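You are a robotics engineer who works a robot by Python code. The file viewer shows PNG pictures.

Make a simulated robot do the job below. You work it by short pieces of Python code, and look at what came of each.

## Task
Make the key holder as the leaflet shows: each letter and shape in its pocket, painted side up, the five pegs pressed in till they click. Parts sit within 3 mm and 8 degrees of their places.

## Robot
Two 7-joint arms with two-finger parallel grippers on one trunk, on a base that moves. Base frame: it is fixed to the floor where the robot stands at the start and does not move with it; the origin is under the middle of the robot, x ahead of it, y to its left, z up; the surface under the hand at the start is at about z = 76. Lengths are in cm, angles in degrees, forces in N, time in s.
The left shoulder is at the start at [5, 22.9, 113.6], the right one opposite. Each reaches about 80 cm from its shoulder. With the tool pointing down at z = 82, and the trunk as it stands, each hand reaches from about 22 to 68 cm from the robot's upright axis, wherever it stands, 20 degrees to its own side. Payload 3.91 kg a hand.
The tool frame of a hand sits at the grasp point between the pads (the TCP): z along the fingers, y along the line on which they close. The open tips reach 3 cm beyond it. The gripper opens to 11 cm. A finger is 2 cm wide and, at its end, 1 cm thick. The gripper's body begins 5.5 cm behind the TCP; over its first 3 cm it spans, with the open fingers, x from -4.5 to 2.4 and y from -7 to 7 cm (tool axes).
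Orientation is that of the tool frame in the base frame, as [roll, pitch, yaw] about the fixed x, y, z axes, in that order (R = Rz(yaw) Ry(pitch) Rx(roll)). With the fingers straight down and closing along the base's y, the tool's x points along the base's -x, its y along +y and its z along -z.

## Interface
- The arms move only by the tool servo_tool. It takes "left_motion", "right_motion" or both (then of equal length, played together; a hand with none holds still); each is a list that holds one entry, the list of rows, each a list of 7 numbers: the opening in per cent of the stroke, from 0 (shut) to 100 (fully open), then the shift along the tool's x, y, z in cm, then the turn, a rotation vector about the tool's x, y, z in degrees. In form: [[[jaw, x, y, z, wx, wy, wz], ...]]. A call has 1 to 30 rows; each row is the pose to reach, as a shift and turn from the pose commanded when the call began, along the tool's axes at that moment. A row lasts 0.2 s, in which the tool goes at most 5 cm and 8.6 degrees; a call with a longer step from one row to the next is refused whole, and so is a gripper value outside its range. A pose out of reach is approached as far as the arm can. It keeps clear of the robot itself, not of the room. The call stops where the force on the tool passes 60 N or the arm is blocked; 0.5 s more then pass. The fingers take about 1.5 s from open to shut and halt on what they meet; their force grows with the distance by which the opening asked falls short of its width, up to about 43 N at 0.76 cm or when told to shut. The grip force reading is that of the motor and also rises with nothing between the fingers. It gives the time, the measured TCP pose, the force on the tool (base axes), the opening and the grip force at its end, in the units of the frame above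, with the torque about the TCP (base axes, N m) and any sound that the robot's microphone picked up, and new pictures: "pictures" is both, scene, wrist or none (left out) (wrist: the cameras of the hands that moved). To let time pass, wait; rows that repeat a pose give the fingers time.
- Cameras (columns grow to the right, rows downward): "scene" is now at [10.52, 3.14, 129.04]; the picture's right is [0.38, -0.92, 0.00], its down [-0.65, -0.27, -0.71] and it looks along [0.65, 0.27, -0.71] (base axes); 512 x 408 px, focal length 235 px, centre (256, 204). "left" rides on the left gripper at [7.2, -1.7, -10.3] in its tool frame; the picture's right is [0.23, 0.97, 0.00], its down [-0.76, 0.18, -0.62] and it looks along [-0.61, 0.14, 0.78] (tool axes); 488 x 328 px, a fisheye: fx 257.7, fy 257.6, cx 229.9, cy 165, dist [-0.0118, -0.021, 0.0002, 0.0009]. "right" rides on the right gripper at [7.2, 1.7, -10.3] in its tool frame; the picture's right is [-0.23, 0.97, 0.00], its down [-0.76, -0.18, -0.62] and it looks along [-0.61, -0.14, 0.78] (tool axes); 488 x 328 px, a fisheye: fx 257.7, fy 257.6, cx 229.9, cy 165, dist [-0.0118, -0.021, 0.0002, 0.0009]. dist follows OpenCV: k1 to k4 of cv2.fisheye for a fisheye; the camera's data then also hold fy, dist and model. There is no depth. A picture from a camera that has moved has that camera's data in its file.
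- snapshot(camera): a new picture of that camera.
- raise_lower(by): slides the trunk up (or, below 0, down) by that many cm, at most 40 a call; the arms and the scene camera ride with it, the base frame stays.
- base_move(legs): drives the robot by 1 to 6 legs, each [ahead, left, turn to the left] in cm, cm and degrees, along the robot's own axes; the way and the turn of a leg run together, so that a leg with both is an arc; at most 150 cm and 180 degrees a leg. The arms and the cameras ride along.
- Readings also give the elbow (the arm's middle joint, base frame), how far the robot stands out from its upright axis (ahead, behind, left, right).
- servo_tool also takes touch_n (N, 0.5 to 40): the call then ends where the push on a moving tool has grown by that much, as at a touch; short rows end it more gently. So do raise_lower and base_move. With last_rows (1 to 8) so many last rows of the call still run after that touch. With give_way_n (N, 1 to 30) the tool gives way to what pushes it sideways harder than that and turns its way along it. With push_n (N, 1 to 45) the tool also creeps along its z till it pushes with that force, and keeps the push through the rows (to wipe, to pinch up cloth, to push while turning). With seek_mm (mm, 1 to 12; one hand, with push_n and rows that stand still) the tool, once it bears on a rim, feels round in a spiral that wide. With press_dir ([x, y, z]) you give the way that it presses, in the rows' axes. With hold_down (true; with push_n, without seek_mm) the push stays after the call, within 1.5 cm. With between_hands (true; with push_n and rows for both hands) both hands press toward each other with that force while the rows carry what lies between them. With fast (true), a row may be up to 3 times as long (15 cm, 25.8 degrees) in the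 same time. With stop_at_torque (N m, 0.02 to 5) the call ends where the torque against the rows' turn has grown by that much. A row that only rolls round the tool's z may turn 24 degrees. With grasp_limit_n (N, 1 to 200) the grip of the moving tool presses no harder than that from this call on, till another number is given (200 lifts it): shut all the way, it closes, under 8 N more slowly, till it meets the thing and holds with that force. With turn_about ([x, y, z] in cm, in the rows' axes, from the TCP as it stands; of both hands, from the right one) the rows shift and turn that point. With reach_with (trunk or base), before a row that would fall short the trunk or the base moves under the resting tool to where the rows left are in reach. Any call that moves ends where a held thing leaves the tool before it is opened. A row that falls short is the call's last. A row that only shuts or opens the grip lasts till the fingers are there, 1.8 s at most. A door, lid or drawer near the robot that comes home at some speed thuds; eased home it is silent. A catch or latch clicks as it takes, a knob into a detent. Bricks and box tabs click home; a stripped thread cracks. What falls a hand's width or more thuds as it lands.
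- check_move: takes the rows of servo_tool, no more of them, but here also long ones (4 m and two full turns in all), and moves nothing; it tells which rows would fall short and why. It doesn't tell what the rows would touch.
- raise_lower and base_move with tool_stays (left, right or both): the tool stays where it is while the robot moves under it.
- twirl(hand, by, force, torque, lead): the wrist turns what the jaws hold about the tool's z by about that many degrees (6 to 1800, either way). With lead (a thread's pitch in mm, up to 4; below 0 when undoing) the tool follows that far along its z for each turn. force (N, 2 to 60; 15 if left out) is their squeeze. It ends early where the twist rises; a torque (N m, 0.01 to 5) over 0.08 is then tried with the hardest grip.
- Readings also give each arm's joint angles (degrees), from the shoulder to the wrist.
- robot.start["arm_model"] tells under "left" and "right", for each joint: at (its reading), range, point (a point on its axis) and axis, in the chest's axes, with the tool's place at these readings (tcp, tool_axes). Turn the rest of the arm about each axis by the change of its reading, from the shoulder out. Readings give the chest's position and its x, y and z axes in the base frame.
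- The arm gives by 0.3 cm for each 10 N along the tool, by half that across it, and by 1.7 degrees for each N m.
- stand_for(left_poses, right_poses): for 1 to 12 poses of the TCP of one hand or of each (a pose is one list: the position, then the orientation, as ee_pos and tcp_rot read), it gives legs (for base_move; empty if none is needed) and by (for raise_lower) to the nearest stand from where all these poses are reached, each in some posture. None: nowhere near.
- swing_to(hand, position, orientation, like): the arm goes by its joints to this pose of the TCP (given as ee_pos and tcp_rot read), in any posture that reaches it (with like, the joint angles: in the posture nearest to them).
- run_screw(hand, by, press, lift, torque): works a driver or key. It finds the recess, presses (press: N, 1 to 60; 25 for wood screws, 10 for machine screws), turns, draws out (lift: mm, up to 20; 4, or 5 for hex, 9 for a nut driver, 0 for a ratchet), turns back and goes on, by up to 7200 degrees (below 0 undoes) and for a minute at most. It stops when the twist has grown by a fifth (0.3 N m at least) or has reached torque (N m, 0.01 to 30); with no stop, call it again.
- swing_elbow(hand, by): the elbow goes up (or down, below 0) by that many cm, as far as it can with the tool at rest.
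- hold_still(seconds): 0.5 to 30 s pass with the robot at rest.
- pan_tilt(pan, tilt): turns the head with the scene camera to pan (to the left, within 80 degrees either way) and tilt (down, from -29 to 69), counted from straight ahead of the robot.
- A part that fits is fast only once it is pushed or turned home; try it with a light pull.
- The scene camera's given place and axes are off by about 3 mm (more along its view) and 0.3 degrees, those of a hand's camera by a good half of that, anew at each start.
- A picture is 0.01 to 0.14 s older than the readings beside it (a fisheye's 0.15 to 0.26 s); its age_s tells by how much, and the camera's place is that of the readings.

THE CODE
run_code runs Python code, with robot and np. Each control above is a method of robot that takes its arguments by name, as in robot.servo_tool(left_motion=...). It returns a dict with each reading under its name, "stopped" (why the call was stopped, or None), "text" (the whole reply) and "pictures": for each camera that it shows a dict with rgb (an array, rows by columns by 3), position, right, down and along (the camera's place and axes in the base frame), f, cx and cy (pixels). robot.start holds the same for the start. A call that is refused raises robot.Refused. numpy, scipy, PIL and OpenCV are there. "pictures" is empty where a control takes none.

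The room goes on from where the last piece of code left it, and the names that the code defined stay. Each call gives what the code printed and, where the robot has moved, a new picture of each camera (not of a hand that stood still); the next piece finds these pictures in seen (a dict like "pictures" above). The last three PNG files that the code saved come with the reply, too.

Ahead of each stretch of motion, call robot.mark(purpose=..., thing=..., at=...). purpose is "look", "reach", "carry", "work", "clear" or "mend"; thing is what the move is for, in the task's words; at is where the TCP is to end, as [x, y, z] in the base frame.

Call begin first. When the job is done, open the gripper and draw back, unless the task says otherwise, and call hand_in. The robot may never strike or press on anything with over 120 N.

Request:
begin()

```text
The code runs in /workdir/runs/start0.
clock: 0.0
left_ee_pos: [32.56, 40.34, 105.96]
left_tcp_rot: [-180.0, 0.1, 179.9]
left_ft_force: [0.8, 0.7, -0.4]
left_torque: [0.04, 0.02, 0.01]
left_grip_width: 11.01
left_grasp_force: 0.0
left_joint angles: [40.9, 83.8, -14.9, 118.8, 99.0, -115.2, 33.8]
left_elbow: [8.81, 54.05, 111.85]
right_ee_pos: [41.56, 3.05, 103.19]
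right_tcp_rot: [180.0, 0.0, -180.0]
right_ft_force: [0.5, 0.6, 0.5]
right_torque: [-0.01, -0.05, 0.02]
right_grip_width: 11.01
right_grasp_force: 0.0
right_joint angles: [110.0, 9.4, -97.9, 90.9, -70.3, 85.5, -100.7]
right_elbow: [34.11, -25.99, 123.94]
trunk travel left (down, up): [-35.6, 14.7]
robot x, y, heading: [-0.18, 0.06, -0.1]
stands out: [46.0, 29.5, 60.1, 31.6]
chest position: [0.05, 0.07, 113.62]
chest axes: [[1.0, 0.0, 0.0], [0.0, 1.0, 0.0], [0.0, 0.0, 1.0]]
head pan, tilt: [22.5, 44.9]
at 0 s; pictures: scene, right, left
```

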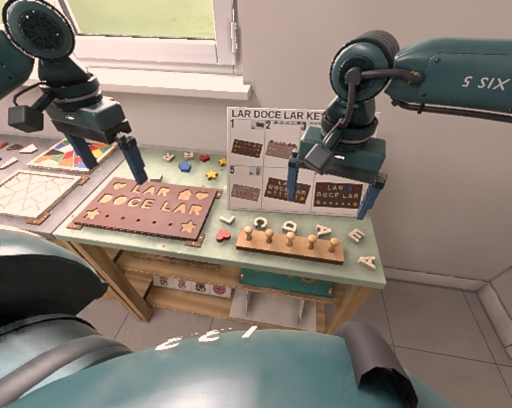

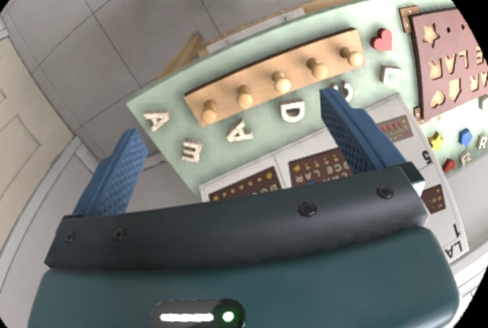

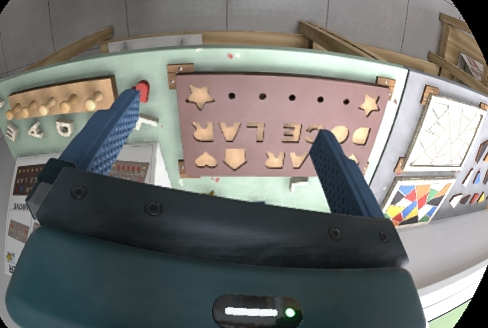

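```python
import cv2, numpy as np
from PIL import Image
print(robot.start.keys())
P=robot.start['pictures']
for k,v in P.items():
    print(k,{a:b for a,b in v.items() if a!='rgb'})
def up(img,box=None,s=3,name='a.png'):
    if box: img=img[box[1]:box[3],box[0]:box[2]]
    im=cv2.resize(img,None,fx=s,fy=s,interpolation=cv2.INTER_CUBIC)
    Image.fromarray(im).save(name)
up(P['scene']['rgb'],(0,80,400,300),4,'a.png')
up(P['left']['rgb'],None,3,'b.png')
up(P['right']['rgb'],None,3,'c.png')
print(robot.start['arm_model'])
print(robot.start['text'])
```

```text
dict_keys(['stopped', 'text', 'clock', 'left_ee_pos', 'left_tcp_rot', 'left_ft_force', 'left_torque', 'left_grip_width', 'left_grasp_force', 'left_joint angles', 'left_elbow', 'right_ee_pos', 'right_tcp_rot', 'right_ft_force', 'right_torque', 'right_grip_width', 'right_grasp_force', 'right_joint angles', 'right_elbow', 'trunk travel left (down, up)', 'robot x, y, heading', 'stands out', 'chest position', 'chest axes', 'head pan, tilt', 'pictures', 'arm_model'])
scene {'position': array([ 10.52,   3.14, 129.04]), 'right': array([ 0.3825, -0.924 ,  0.    ]), 'down': array([-0.6522, -0.27  , -0.7083]), 'along': array([ 0.6545,  0.2709, -0.7059]), 'f': 235.1, 'cx': 256.0, 'cy': 204.0, 'age_s': 0.093}
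right {'position': array([ 34.29,   4.88, 113.41]), 'right': array([2.265e-01, 9.740e-01, 7.000e-04]), 'down': array([ 0.7619, -0.1776,  0.6228]), 'along': array([ 0.6068, -0.1406, -0.7824]), 'f': 257.7, 'cx': 229.9, 'cy': 165.0, 'fy': 257.6, 'dist': array([-0.0118, -0.021 ,  0.0002,  0.0009]), 'model': 'fisheye', 'age_s': 0.185}
left {'position': array([ 25.26,  38.68, 116.33]), 'right': array([-0.2297,  0.9732,  0.0015]), 'down': array([0.7602, 0.1784, 0.6248]), 'along': array([ 0.6077,  0.1446, -0.7808]), 'f': 257.7, 'cx': 229.9, 'cy': 165.0, 'fy': 257.6, 'dist': array([-0.0118, -0.021 ,  0.0002,  0.0009]), 'model': 'fisheye', 'age_s': 0.198}
{'left': {'at': [40.94, 83.8, -14.88, 118.84, 98.96, -115.17, 33.82], 'range': [[-66.0, 170.0], [-23.0, 147.0], [-147.0, 147.0], [2.0, 144.0], [-164.0, 164.0], [-115.0, 115.0], [-172.0, 172.0]], 'point': [[5.0, 16.46, 0.0], [5.0, 22.9, 0.0], [5.66, 32.15, -0.76], [8.99, 53.66, -1.65], [17.19, 50.54, 2.72], [32.53, 40.26, 11.39], [32.53, 40.26, 5.89]], 'axis': [[0.0, -1.0, 0.0], [0.7554, 0.0, 0.6553], [-0.0707, -0.9942, 0.0815], [0.4357, -0.1043, -0.894], [-0.7519, 0.5039, -0.4252], [-0.5567, -0.8307, -0.0001], [0.0, -0.0002, 1.0]], 'slides': [False, False, False, False, False, False, False], 'tcp': [32.53, 40.27, -7.61], 'tool_axes': [[-1.0, 0.0, 0.0], [0.0, 1.0, 0.0002], [0.0, 0.0002, -1.0]]}, 'right': {'at': [110.03, 9.41, -97.91, 90.89, -70.27, 85.47, -100.68], 'range': [[-66.0, 170.0], [-23.0, 147.0], [-147.0, 147.0], [2.0, 144.0], [-164.0, 164.0], [-115.0, 115.0], [-172.0, 172.0]], 'point': [[5.0, -16.46, 0.0], [5.0, -22.9, 0.0], [13.62, -24.42, 3.14], [34.13, -26.01, 10.33], [37.77, -16.91, 10.24], [41.54, 3.08, 8.63], [41.54, 3.08, 3.13]], 'axis': [[0.0, -1.0, 0.0], [0.3424, 0.0, -0.9395], [0.9269, -0.1634, 0.3378], [-0.3181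, 0.1357, 0.9383], [0.1848, 0.9796, -0.079], [-0.9827, 0.1854, -0.0001], [0.0001, 0.0, -1.0]], 'slides': [False, False, False, False, False, False, False], 'tcp': [41.54, 3.08, -10.37], 'tool_axes': [[-1.0, 0.0001, -0.0001], [0.0001, 1.0, 0.0], [0.0001, 0.0, -1.0]]}}
clock: 0.0
left_ee_pos: [32.56, 40.34, 105.96]
left_tcp_rot: [-180.0, 0.1, 179.9]
left_ft_force: [0.8, 0.7, -0.4]
left_torque: [0.04, 0.02, 0.01]
left_grip_width: 11.01
left_grasp_force: 0.0
left_joint angles: [40.9, 83.8, -14.9, 118.8, 99.0, -115.2, 33.8]
left_elbow: [8.81, 54.05, 111.85]
right_ee_pos: [41.56, 3.05, 103.19]
right_tcp_rot: [180.0, 0.0, -180.0]
right_ft_force: [0.5, 0.6, 0.5]
right_torque: [-0.01, -0.05, 0.02]
right_grip_width: 11.01
right_grasp_force: 0.0
right_joint angles: [110.0, 9.4, -97.9, 90.9, -70.3, 85.5, -100.7]
right_elbow: [34.11, -25.99, 123.94]
trunk travel left (down, up): [-35.6, 14.7]
robot x, y, heading: [-0.18, 0.06, -0.1]
stands out: [46.0, 29.5, 60.1, 31.6]
chest position: [0.05, 0.07, 113.62]
chest axes: [[1.0, 0.0, 0.0], [0.0, 1.0, 0.0], [0.0, 0.0, 1.0]]
head pan, tilt: [22.5, 44.9]
at 0 s; pictures: a.png, b.png, c.png
```

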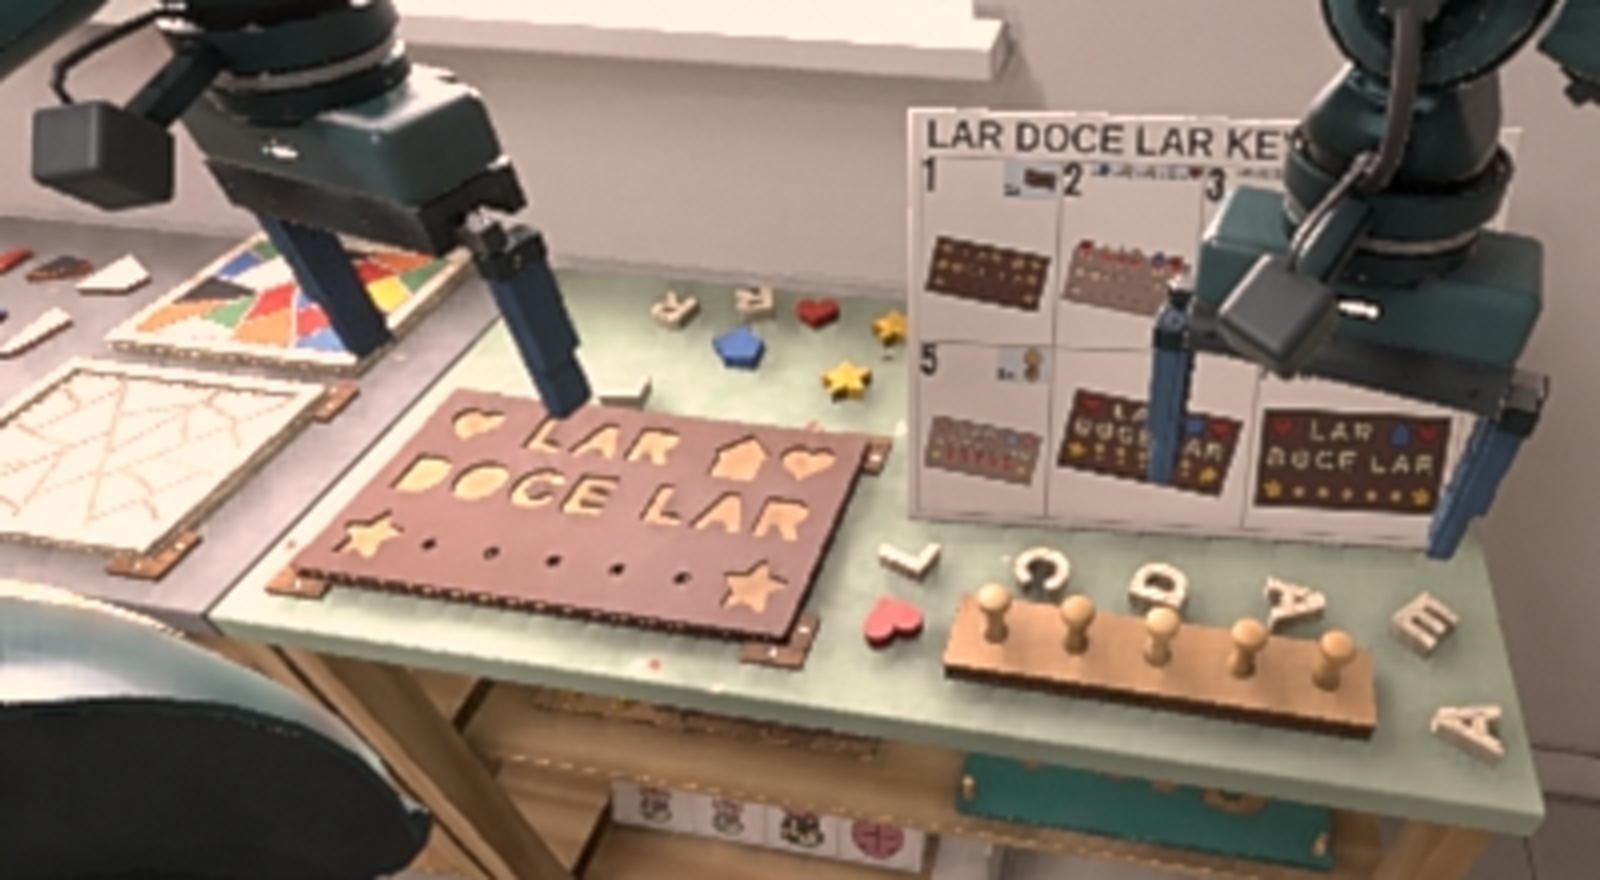

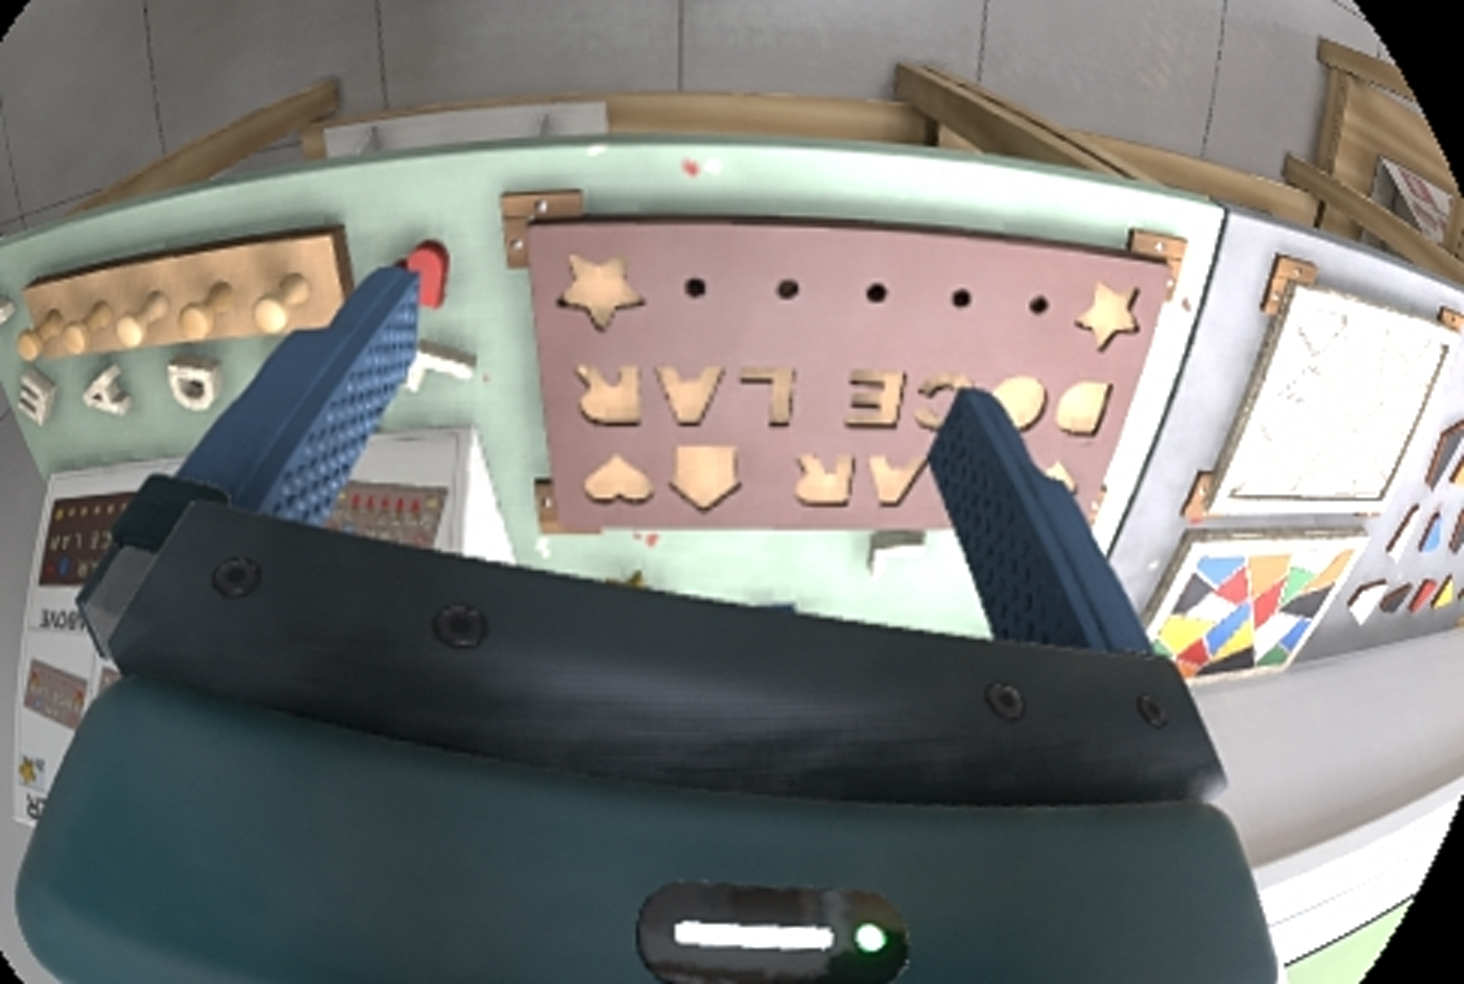

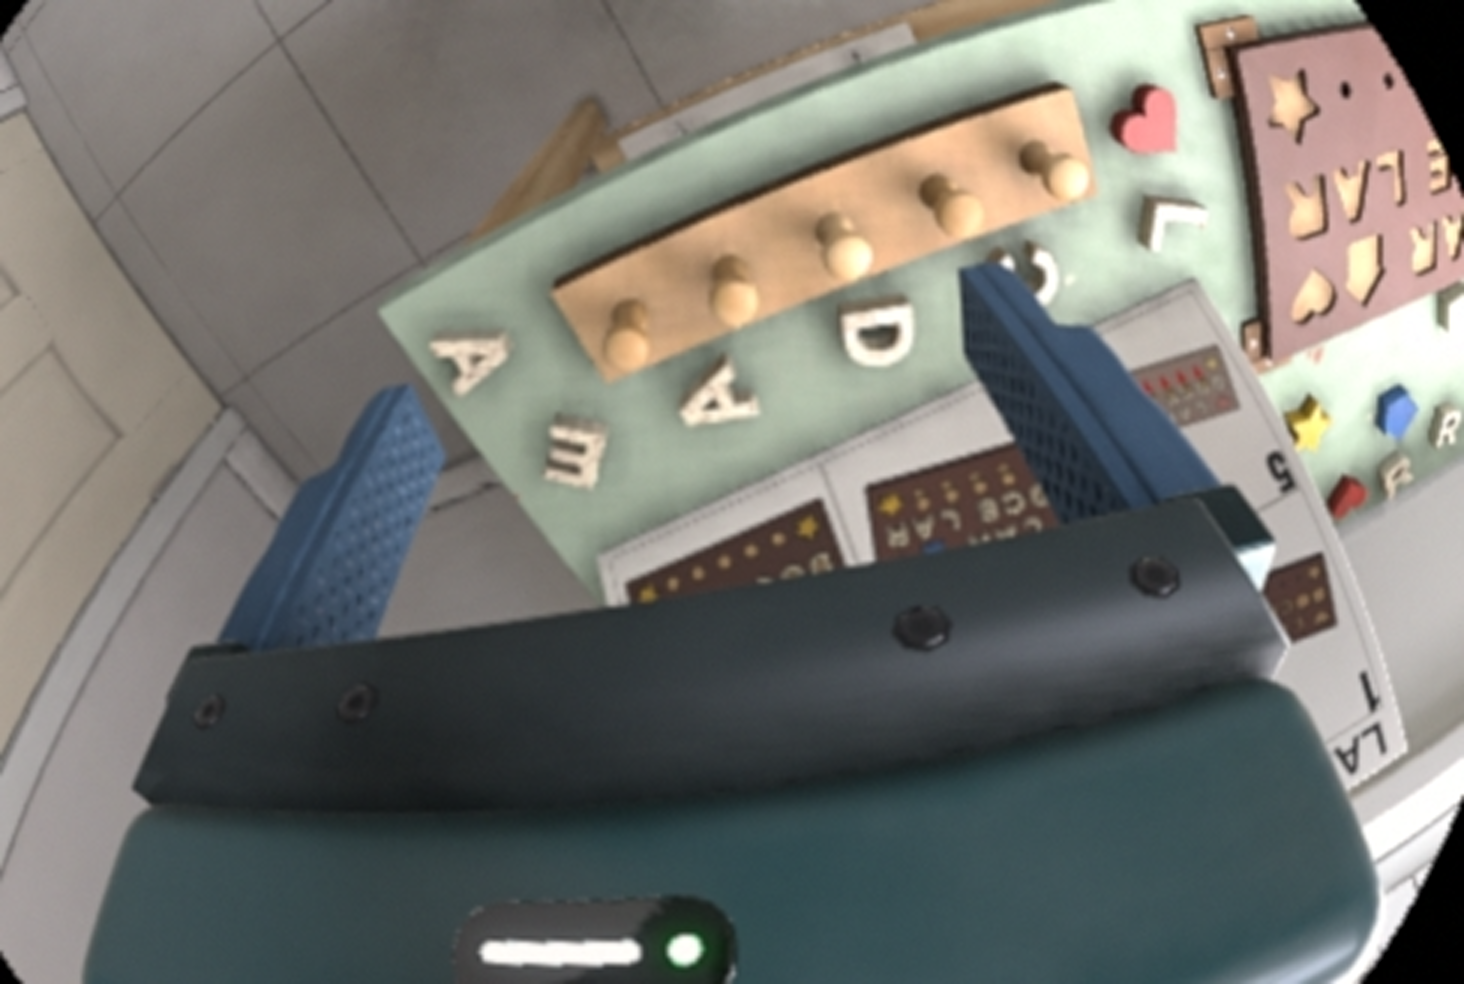

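```python
from scipy.spatial.transform import Rotation as Rot
def proj(cam,X):
    X=np.asarray(X,float); d=X-cam['position']
    x=d@cam['right']; y=d@cam['down']; z=d@cam['along']
    if cam.get('model')=='fisheye':
        r=np.hypot(x,y)+1e-12; th=np.arctan2(r,z); k=cam['dist']
        td=th*(1+k[0]*th**2+k[1]*th**4+k[2]*th**6+k[3]*th**8)
        return np.stack([cam['cx']+cam['f']*td*x/r, cam['cy']+cam['fy']*td*y/r],-1)
    z=np.where(z>1e-3,z,1e-3)
    return np.stack([cam['cx']+cam['f']*x/z, cam['cy']+cam['f']*y/z],-1)
def ray(cam,uv):
    uv=np.asarray(uv,float)
    if cam.get('model')=='fisheye':
        a=(uv[...,0]-cam['cx'])/cam['f']; b=(uv[...,1]-cam['cy'])/cam['fy']
        td=np.hypot(a,b)+1e-12; th=td.copy(); k=cam['dist']
        for _ in range(12):
            th=td/(1+k[0]*th**2+k[1]*th**4+k[2]*th**6+k[3]*th**8)
        x=np.sin(th)*a/td; y=np.sin(th)*b/td; z=np.cos(th)
    else:
        x=(uv[...,0]-cam['cx'])/cam['f']; y=(uv[...,1]-cam['cy'])/cam['f']; z=np.ones_like(x)
    d=x[...,None]*cam['right']+y[...,None]*cam['down']+z[...,None]*cam['along']
    return d/np.linalg.norm(d,axis=-1,keepdims=True)
def hit(cam,uv,z):
    d=ray(cam,uv); t=(z-cam['position'][2])/d[...,2]
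    return cam['position']+d*np.asarray(t)[...,None]
def ortho(cam,x0,x1,y0,y1,z,s=20,grid=5,img=None):
    # rows: x from x1 (top) to x0, cols: y from y1 (left) to y0
    xs=x1-(np.arange(int(round((x1-x0)*s)))+.5)/s; ys=y1-(np.arange(int(round((y1-y0)*s)))+.5)/s
    X,Y=np.meshgrid(xs,ys,indexing='ij')
    uv=proj(cam,np.stack([X,Y,np.full_like(X,z)],-1)).astype(np.float32)
    o=cv2.remap(cam['rgb'] if img is None else img,uv[...,0],uv[...,1],cv2.INTER_CUBIC)
    if grid:
        o=o.copy()
        for x in np.arange(np.ceil(x0/grid)*grid,x1+1e-6,grid):
            r=int((x1-x)*s); cv2.line(o,(0,r),(14,r),(255,0,0),1); cv2.putText(o,'%g'%x,(16,r+4),0,.45,(0,0,255),1)
            for y in np.arange(np.ceil(y0/grid)*grid,y1+1e-6,grid):
                cv2.drawMarker(o,(int((y1-y)*s),r),(0,0,255),cv2.MARKER_CROSS,5,1)
        for y in np.arange(np.ceil(y0/grid)*grid,y1+1e-6,grid):
            c=int((y1-y)*s); cv2.line(o,(c,0),(c,14),(255,0,0),1); cv2.putText(o,'%g'%y,(c-8,28),0,.45,(0,0,255),1)
    return o
def save(o,n): Image.fromarray(np.ascontiguousarray(o)).save(n)
S0=P
save(ortho(P['scene'],25,85,-15,80,76.8,15),'a.png')
save(ortho(P['left'],25,85,-15,80,76.8,15),'b.png')
save(ortho(P['right'],25,85,-15,80,76.8,15),'c.png')
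```

```text
at 0 s; pictures: a.png, b.png, c.png
```

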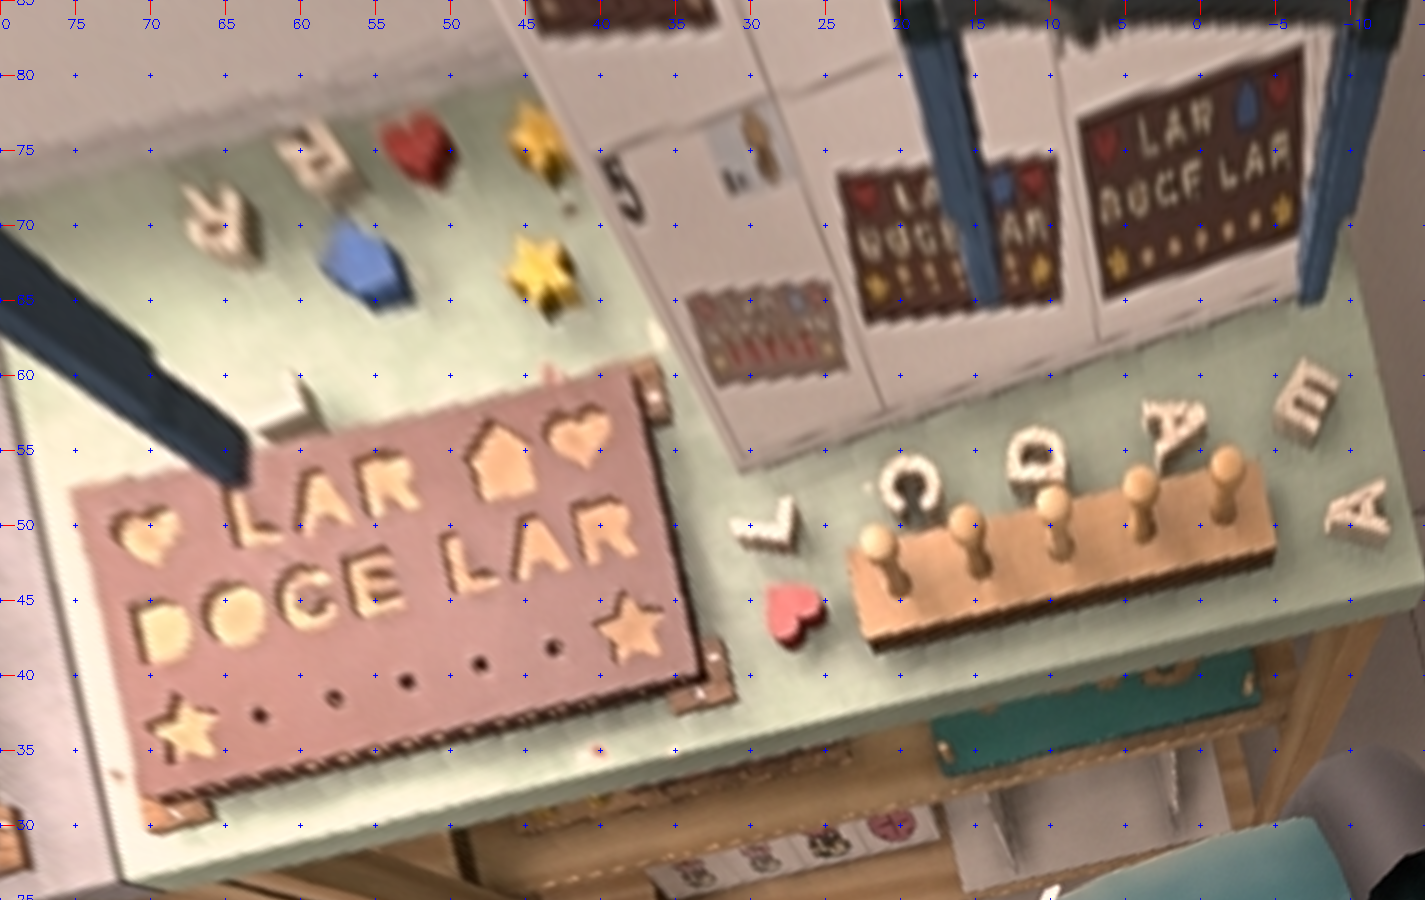

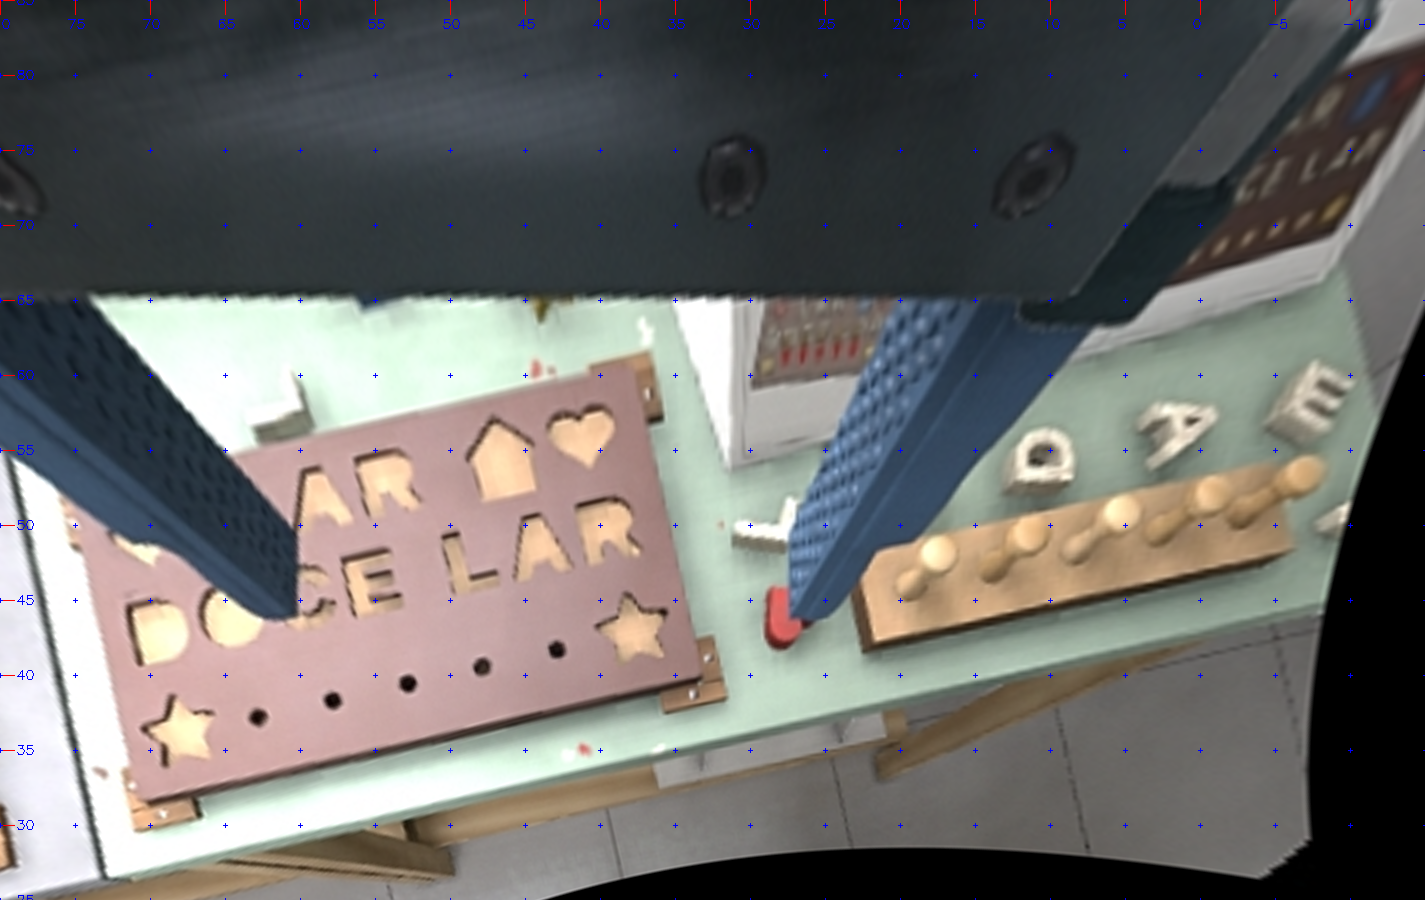

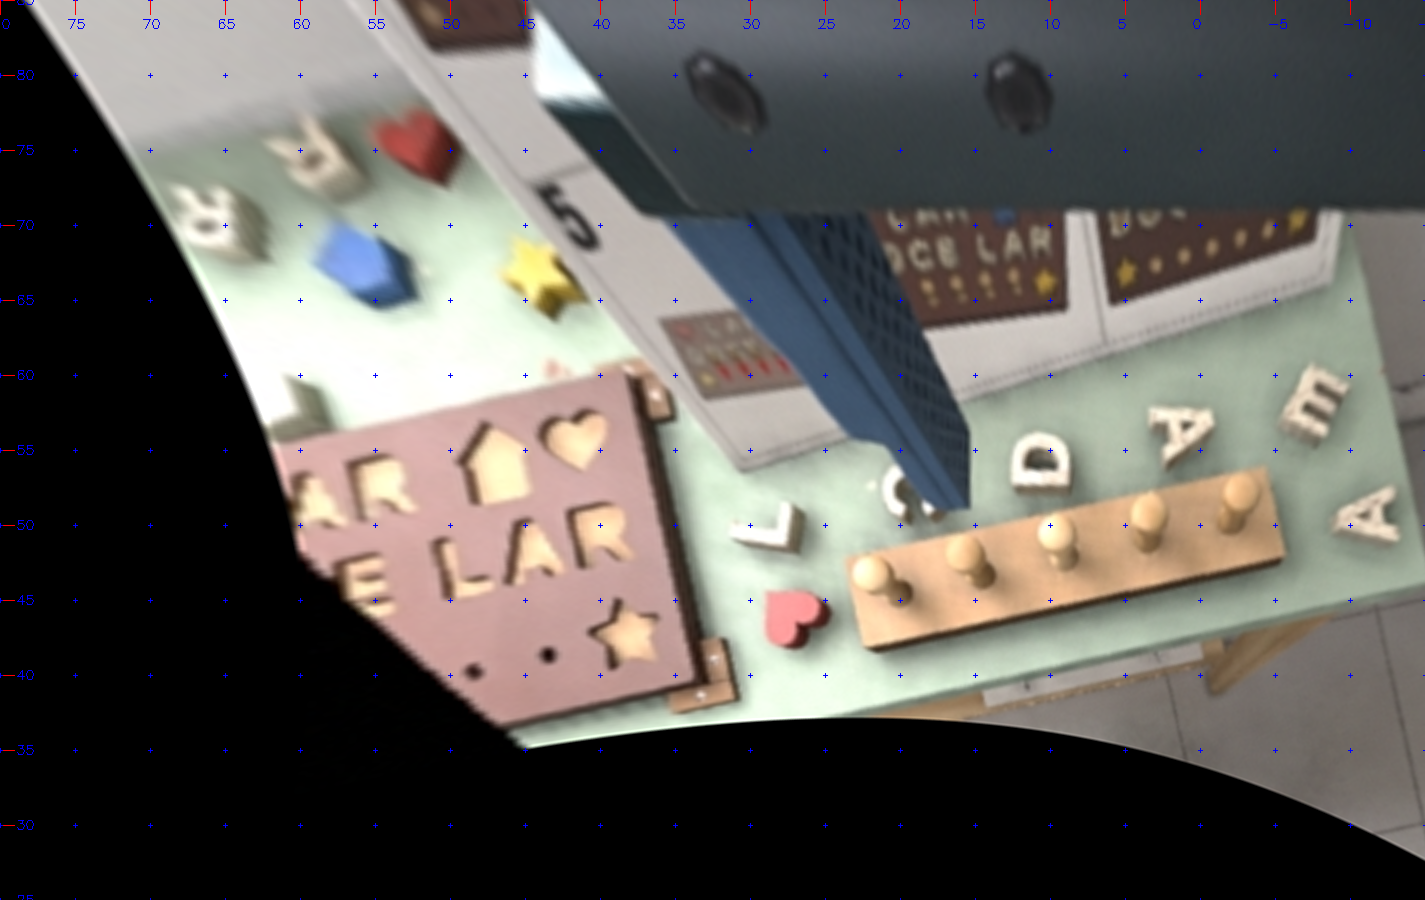

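```python
up(P['scene']['rgb'],(0,180,400,408),4,'a.png')
up(P['scene']['rgb'],(200,90,400,230),7,'b.png')
up(P['scene']['rgb'],(0,0,300,200),5,'c.png')
print(robot.start.get('doc'), [m for m in dir(robot) if not m.startswith('_')])
```

```text
None ['Refused', 'start']
at 0 s; pictures: a.png, b.png, c.png
```

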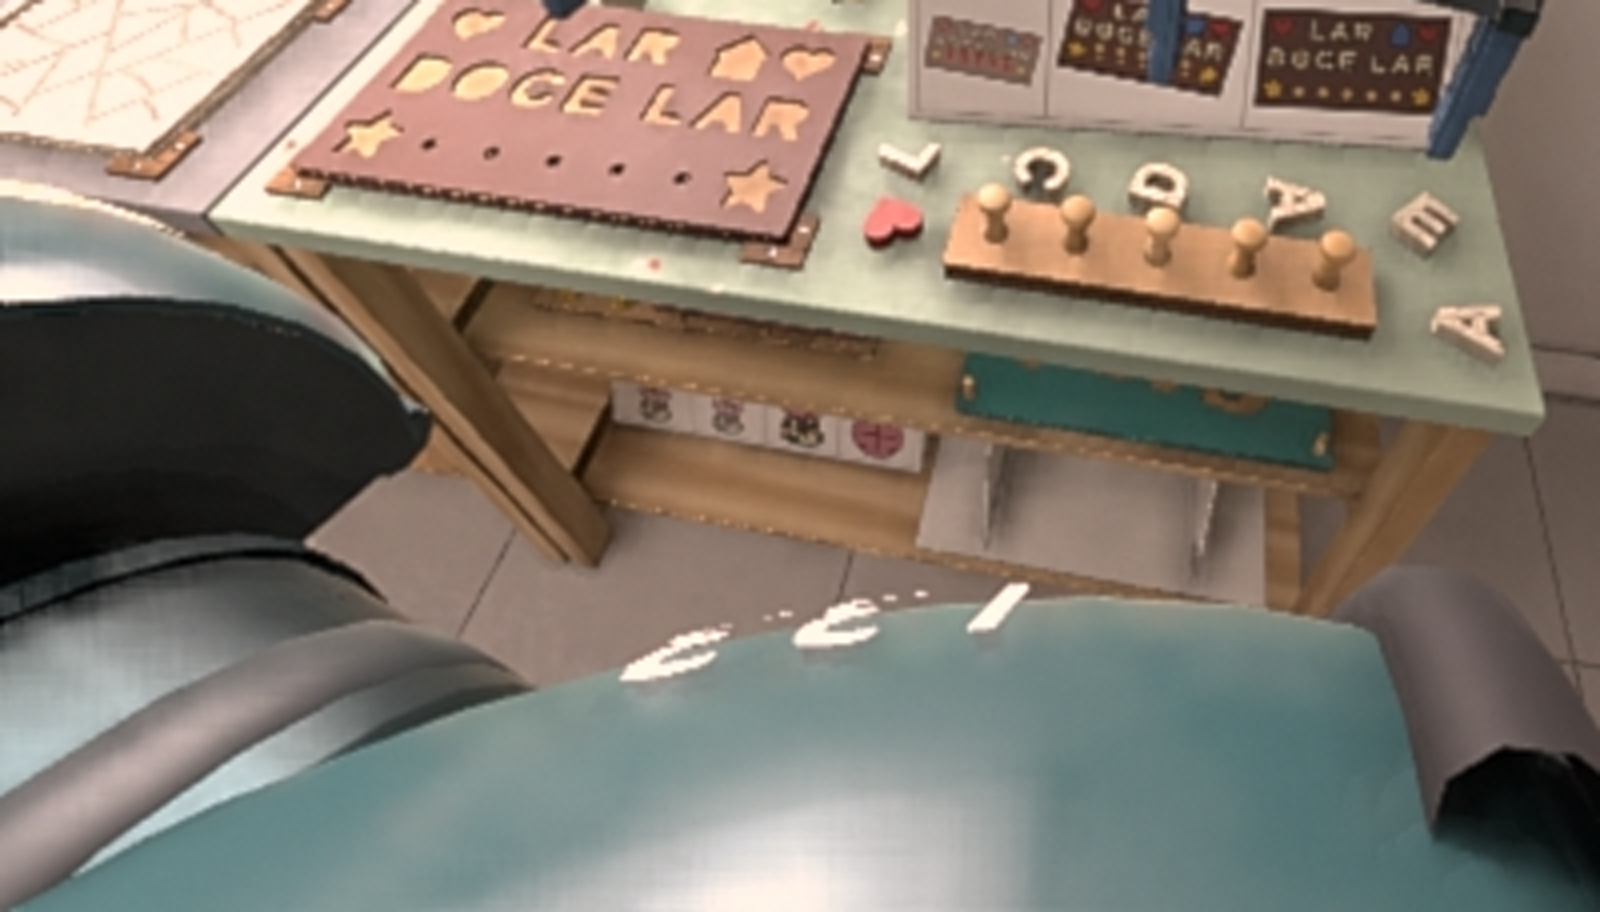

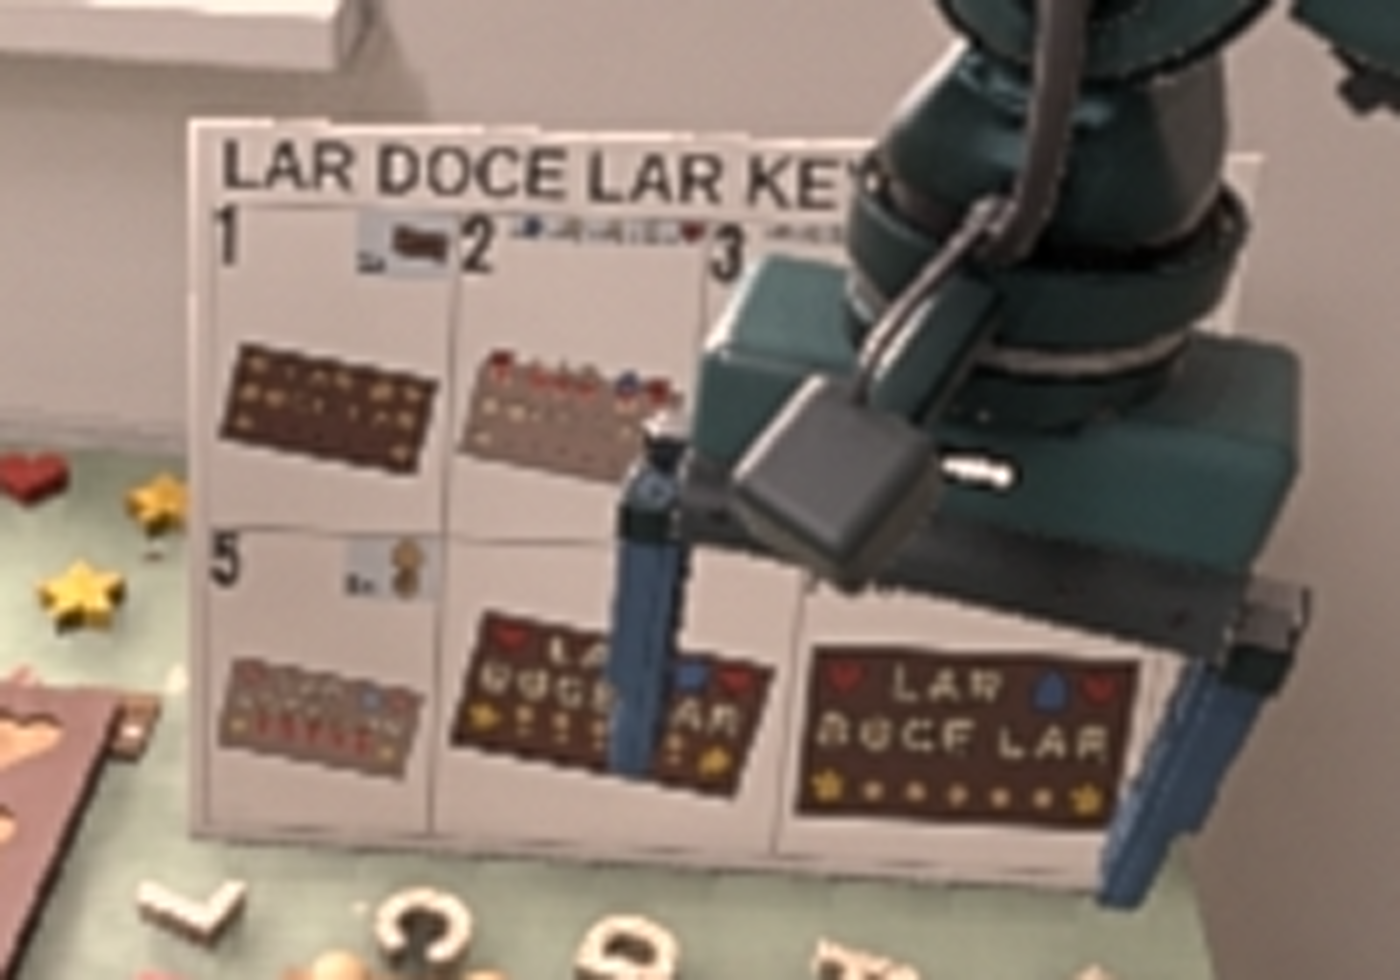

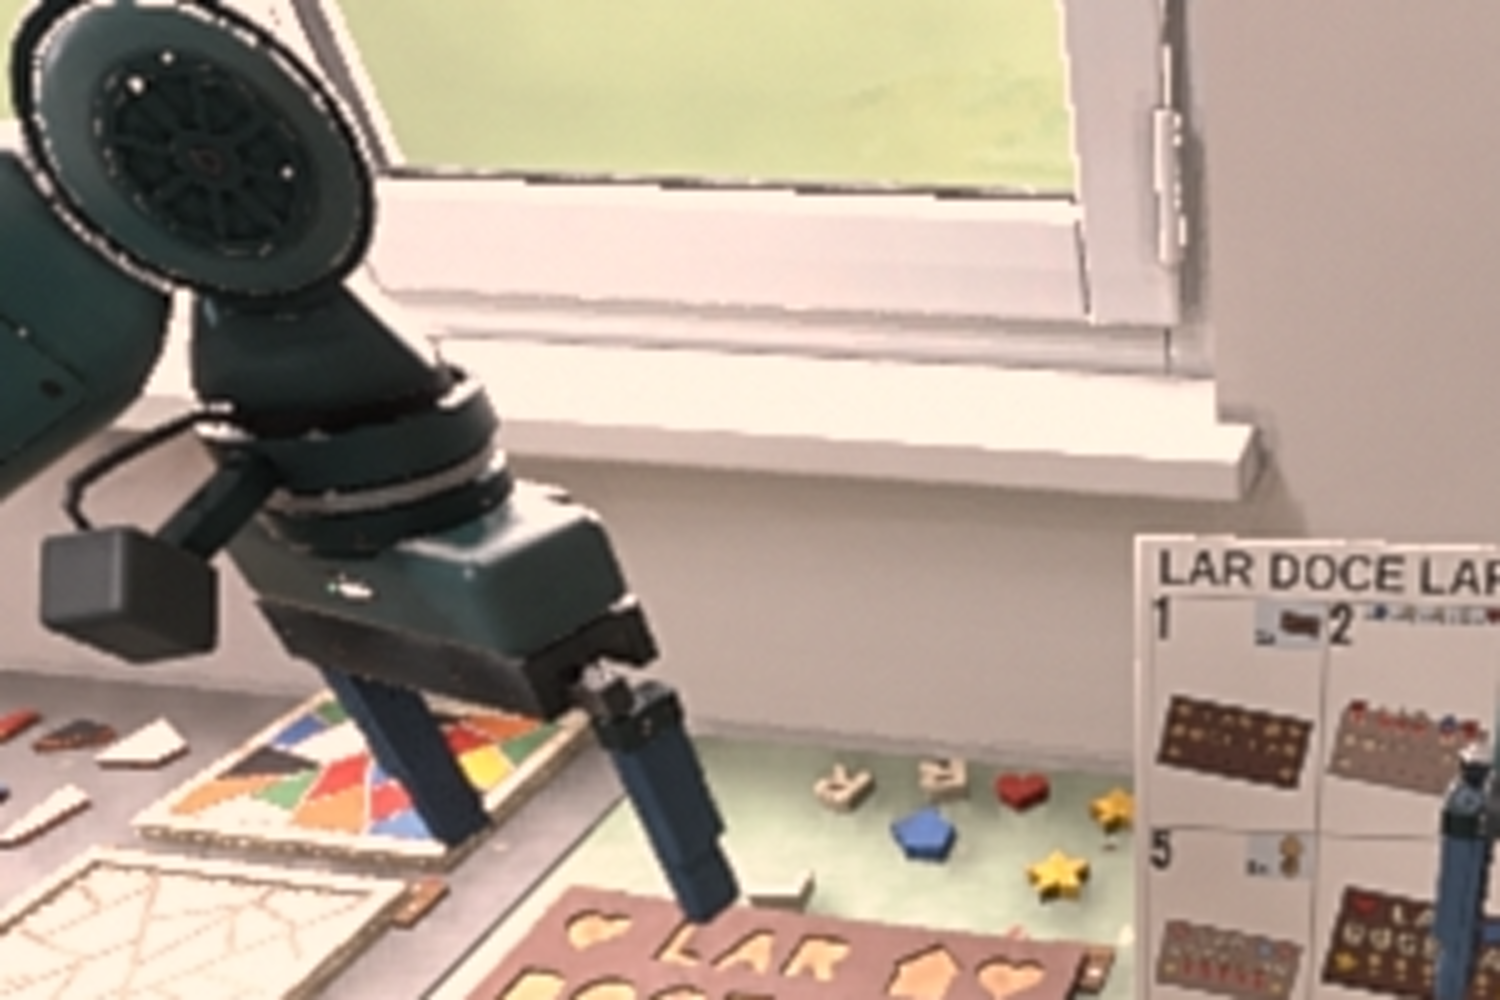

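```python
sc=P['scene']; lc=P['left']; rc=P['right']
def tri(obs):
    A=np.zeros((3,3)); b=np.zeros(3)
    for cam,uv in obs:
        d=ray(cam,uv); M=np.eye(3)-np.outer(d,d); A+=M; b+=M@cam['position']
    X=np.linalg.solve(A,b)
    return X,[np.round(proj(c,X)-uv,1) for c,uv in obs]
def U(p,s,o=(0,0)): return np.array([(p[0]+.5)/s-.5+o[0],(p[1]+.5)/s-.5+o[1]])
a=hit(sc,U((207,215),4,(0,180)),76); b=hit(sc,U((1543,412),4,(0,180)),76)
print('front corners',a,b,np.degrees(np.arctan2(b[0]-a[0],a[1]-b[1])))
ANG=12.5
def uvT(X):
    X=np.asarray(X,float); c,s=np.cos(np.radians(ANG)),np.sin(np.radians(ANG))
    return np.stack([X[...,0]*c+X[...,1]*s,-X[...,0]*s+X[...,1]*c,X[...,2]],-1)
print(uvT(a),uvT(b))
print('leg foot',uvT(hit(sc,U((597,567),4,(0,180)),0)),uvT(hit(lc,U((897,62),3),0)),uvT(hit(lc,U((333,80),3),0)))
print('wall foot',uvT(hit(sc,U((700,735),5),76)),uvT(hit(sc,U((1120,770),5),76)))
# sill : intersect with planes u=const
c,s=np.cos(np.radians(ANG)),np.sin(np.radians(ANG)); n=np.array([c,s,0])
def hitu(cam,uv,u):
    d=ray(cam,uv); t=(u-cam['position']@n)/(d@n); return uvT(cam['position']+t*d)
for u in (84,86,88,90,92):
    print(u,hitu(sc,U((1255,425),5),u),hitu(sc,U((1238,462),5),u),hitu(sc,U((1238,498),5),u))
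# leaflet
print('leaflet foot',uvT(hit(sc,U((190,835),7,(200,90)),76)),uvT(hit(sc,U((1100,890),7,(200,90)),76)))
X,e=tri([(sc,U((190,120),7,(200,90))),(rc,U((1405,748),3))]); print('leaflet top',uvT(X),e)
# board holes
for ps,pl in [((429,145),(1038,304)),((491,152),(961,298)),((553,160),(876,293)),((616,169),(788,289)),((682,178),(696,288))]:
    X,e=tri([(sc,U(ps,4,(0,180))),(lc,U(pl,3))]); print('hole',uvT(X).round(2),e)
for ps,pl,pr in [((993,198),(270,316),(1068,178)),((1077,210),(196,322),(960,213)),((1160,222),(131,329),(849,257)),((1248,234),(76,336),(734,302)),((1338,246),(30,344),(627,351))]:
    X,e=tri([(sc,U(ps,4,(0,180))),(lc,U(pl,3)),(rc,U(pr,3))]); print('peg',uvT(X).round(2),e)
```

```text
front corners [26.55028186 72.67090156 76.        ] [ 46.91254688 -15.30582156  76.        ] 13.031676721946441
[41.64979604 65.20177827 76.        ] [ 42.4877461  -25.09674602  76.        ]
leg foot [44.01845392 62.95804317  0.        ] [43.77094993 63.02238758  0.        ] [ 4.42181377e+01 -2.27920277e+01 -1.42108547e-14]
wall foot [88.72128777 64.51389547 76.        ] [89.71199641 28.05235637 76.        ]
84 [ 84.          15.27881729 104.8800573 ] [ 84.          16.36690894 102.71059106] [ 84.          16.42459828 100.56762698]
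86 [ 86.          15.67553853 104.21859181] [ 86.          16.7934206  101.98972862] [86.         16.85268939 99.78809318]
88 [ 88.          16.07225976 103.55712633] [ 88.          17.21993226 101.26886618] [88.         17.28078051 99.00855938]
90 [ 90.          16.46898099 102.89566084] [ 90.          17.64644392 100.54800374] [90.         17.70887162 98.22902557]
92 [ 92.          16.86570222 102.23419536] [92.         18.07295558 99.8271413 ] [92.         18.13696274 97.44949177]
leaflet foot [59.65583996 18.67442998 76.        ] [ 63.28608069 -21.00002839  76.        ]
leaflet top [ 73.9311725   20.07293544 102.1846815 ] [array([ 0.2, -0.4]), array([ 0.1, -0.8])]
hole [49.96 53.27 76.57] [array([-0.3,  0.1]), array([-0.3,  0.3])]
hole [49.97 48.11 76.76] [array([-0.3,  0.2]), array([-0.3,  0.4])]
hole [49.87 42.91 77.03] [array([-0.2,  0.1]), array([-0.2,  0.2])]
hole [49.85 37.91 77.06] [array([-0.1,  0.1]), array([-0.1,  0.2])]
hole [49.95 32.86 76.98] [array([-0.1,  0.1]), array([-0.1,  0.2])]
peg [48.57  9.57 81.35] [array([-0.1,  0.1]), array([-0.1, -0.7]), array([0.4, 1.1])]
peg [48.57  4.06 81.19] [array([-0. ,  0.4]), array([-0.2, -0.5]), array([0.8, 1.3])]
peg [48.54 -1.37 81.24] [array([0.4, 0.3]), array([-0.1, -0.1]), array([1.1, 0.3])]
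peg [48.51 -6.92 81.2 ] [array([0.6, 0.6]), array([-0.2,  0.1]), array([1.6, 0.2])]
peg [ 48.62 -12.46  81.12] [array([0.6, 0.6]), array([-0.3,  0.4]), array([ 1.5, -0.3])]
at 0 s; pictures: none, as the robot has not moved
```

```python
for z in (10,20,30,40):
    print(z,[ (np.round(hit(lc,np.array([u,1.]),z)[:2],0)).tolist() for u in (20,60,100,140,180,220)])
    print(z,[ (np.round(hit(rc,np.array([u,1.]),z)[:2],0)).tolist() for u in (100,180,260,340)])
# shelves
for u in (44,45,46,47,48):
    print(u,hitu(sc,U((600,500),4,(0,180)),u).round(1),hitu(sc,U((500,360),4,(0,180)),u).round(1),hitu(lc,U((680,90),3),u).round(1))
AM=robot.start['arm_model']
def fk(h,q,full=False):
    m=AM[h]; R=np.eye(3); t=np.zeros(3); pts=[]; axs=[]
    for i in range(7):
        p=R@np.array(m['point'][i])+t; a=R@np.array(m['axis'][i]); a/=np.linalg.norm(a)
        pts.append(p); axs.append(a)
        Ri=Rot.from_rotvec(a*np.radians(q[i]-m['at'][i])).as_matrix()
        R=Ri@R; t=Ri@(t-p)+p
    tcp=R@np.array(m['tcp'])+t; Rt=R@np.array(m['tool_axes']).T
    return (tcp,Rt,np.array(pts),np.array(axs)) if full else (tcp,Rt)
for h in ('left','right'):
    t,R,p,a=fk(h,AM[h]['at'],True)
    print(h,np.linalg.norm(p[3]-p[1]),np.linalg.norm(p[5]-p[3]))
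    q=list(AM[h]['at']); 
    for e in (2,10,20,30,45):
        q[3]=e; t,R,p,a=fk(h,q,True); print(e,np.linalg.norm(p[5]-p[1]).round(1),end='; ')
    print()
```

```text
10 [[31.0, -67.0], [34.0, -37.0], [35.0, -15.0], [34.0, 4.0], [32.0, 20.0], [29.0, 36.0]]
10 [[19.0, -46.0], [32.0, -14.0], [40.0, 15.0], [43.0, 48.0]]
20 [[30.0, -57.0], [33.0, -30.0], [34.0, -10.0], [33.0, 7.0], [32.0, 22.0], [29.0, 36.0]]
20 [[20.0, -41.0], [32.0, -12.0], [39.0, 14.0], [42.0, 44.0]]
30 [[30.0, -47.0], [32.0, -23.0], [33.0, -5.0], [32.0, 10.0], [31.0, 24.0], [29.0, 36.0]]
30 [[22.0, -36.0], [33.0, -10.0], [39.0, 13.0], [41.0, 40.0]]
40 [[29.0, -37.0], [31.0, -16.0], [32.0, 0.0], [32.0, 14.0], [30.0, 26.0], [28.0, 37.0]]
40 [[23.0, -31.0], [33.0, -9.0], [38.0, 12.0], [40.0, 36.0]]
44 [44.  53.8 25.3] [44.  52.7 55.6] [44.  31.6 42.2]
45 [45.  55.4 22.2] [45.  54.3 53.4] [45.  31.5 35.4]
46 [46.  57.  19.1] [46.  55.9 51.2] [46.  31.4 28.7]
47 [47.  58.6 15.9] [47.  57.4 48.9] [47.  31.4 21.9]
48 [48.  60.2 12.8] [48.  59.  46.7] [48.  31.3 15.2]
left 31.061555015806917 30.062155611332994
2 61.1; 10 61.1; 20 60.8; 30 59.9; 45 57.9; 
right 31.0634495830711 30.067028453107902
2 61.1; 10 61.1; 20 60.8; 30 60.0; 45 57.9;
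at 0 s; pictures: none, as the robot has not moved
```

```python
robot.mark(purpose="look",thing="floor beside the table",at=[41.6,3.1,103.2])
r=robot.pan_tilt(pan=75,tilt=40)
S1=r['pictures']['scene']
up(S1['rgb'],None,3,'a.png')
print(r['text'])
```

```text
clock: 1.6
left_ee_pos: [32.56, 40.33, 105.96]
left_tcp_rot: [-180.0, 0.1, 179.9]
left_ft_force: [0.7, -0.5, 1.0]
left_torque: [-0.02, -0.01, -0.01]
left_grip_width: 11.01
left_grasp_force: 0.0
left_joint angles: [40.9, 83.8, -14.9, 118.8, 99.0, -115.2, 33.8]
left_elbow: [8.81, 54.05, 111.85]
right_ee_pos: [41.56, 3.05, 103.19]
right_tcp_rot: [180.0, 0.0, -180.0]
right_ft_force: [-0.4, 0.3, 0.1]
right_torque: [-0.01, 0.01, 0.02]
right_grip_width: 11.01
right_grasp_force: 0.0
right_joint angles: [110.0, 9.4, -97.9, 90.9, -70.3, 85.5, -100.7]
right_elbow: [34.11, -25.99, 123.94]
trunk travel left (down, up): [-35.6, 14.7]
robot x, y, heading: [-0.18, 0.06, -0.1]
stands out: [46.0, 29.5, 60.1, 31.6]
chest position: [0.05, 0.07, 113.62]
chest axes: [[1.0, 0.0, 0.0], [0.0, 1.0, 0.0], [0.0, 0.0, 1.0]]
head pan, tilt: [75.0, 40.0]
at 2 s; pictures: scene, a.png
```

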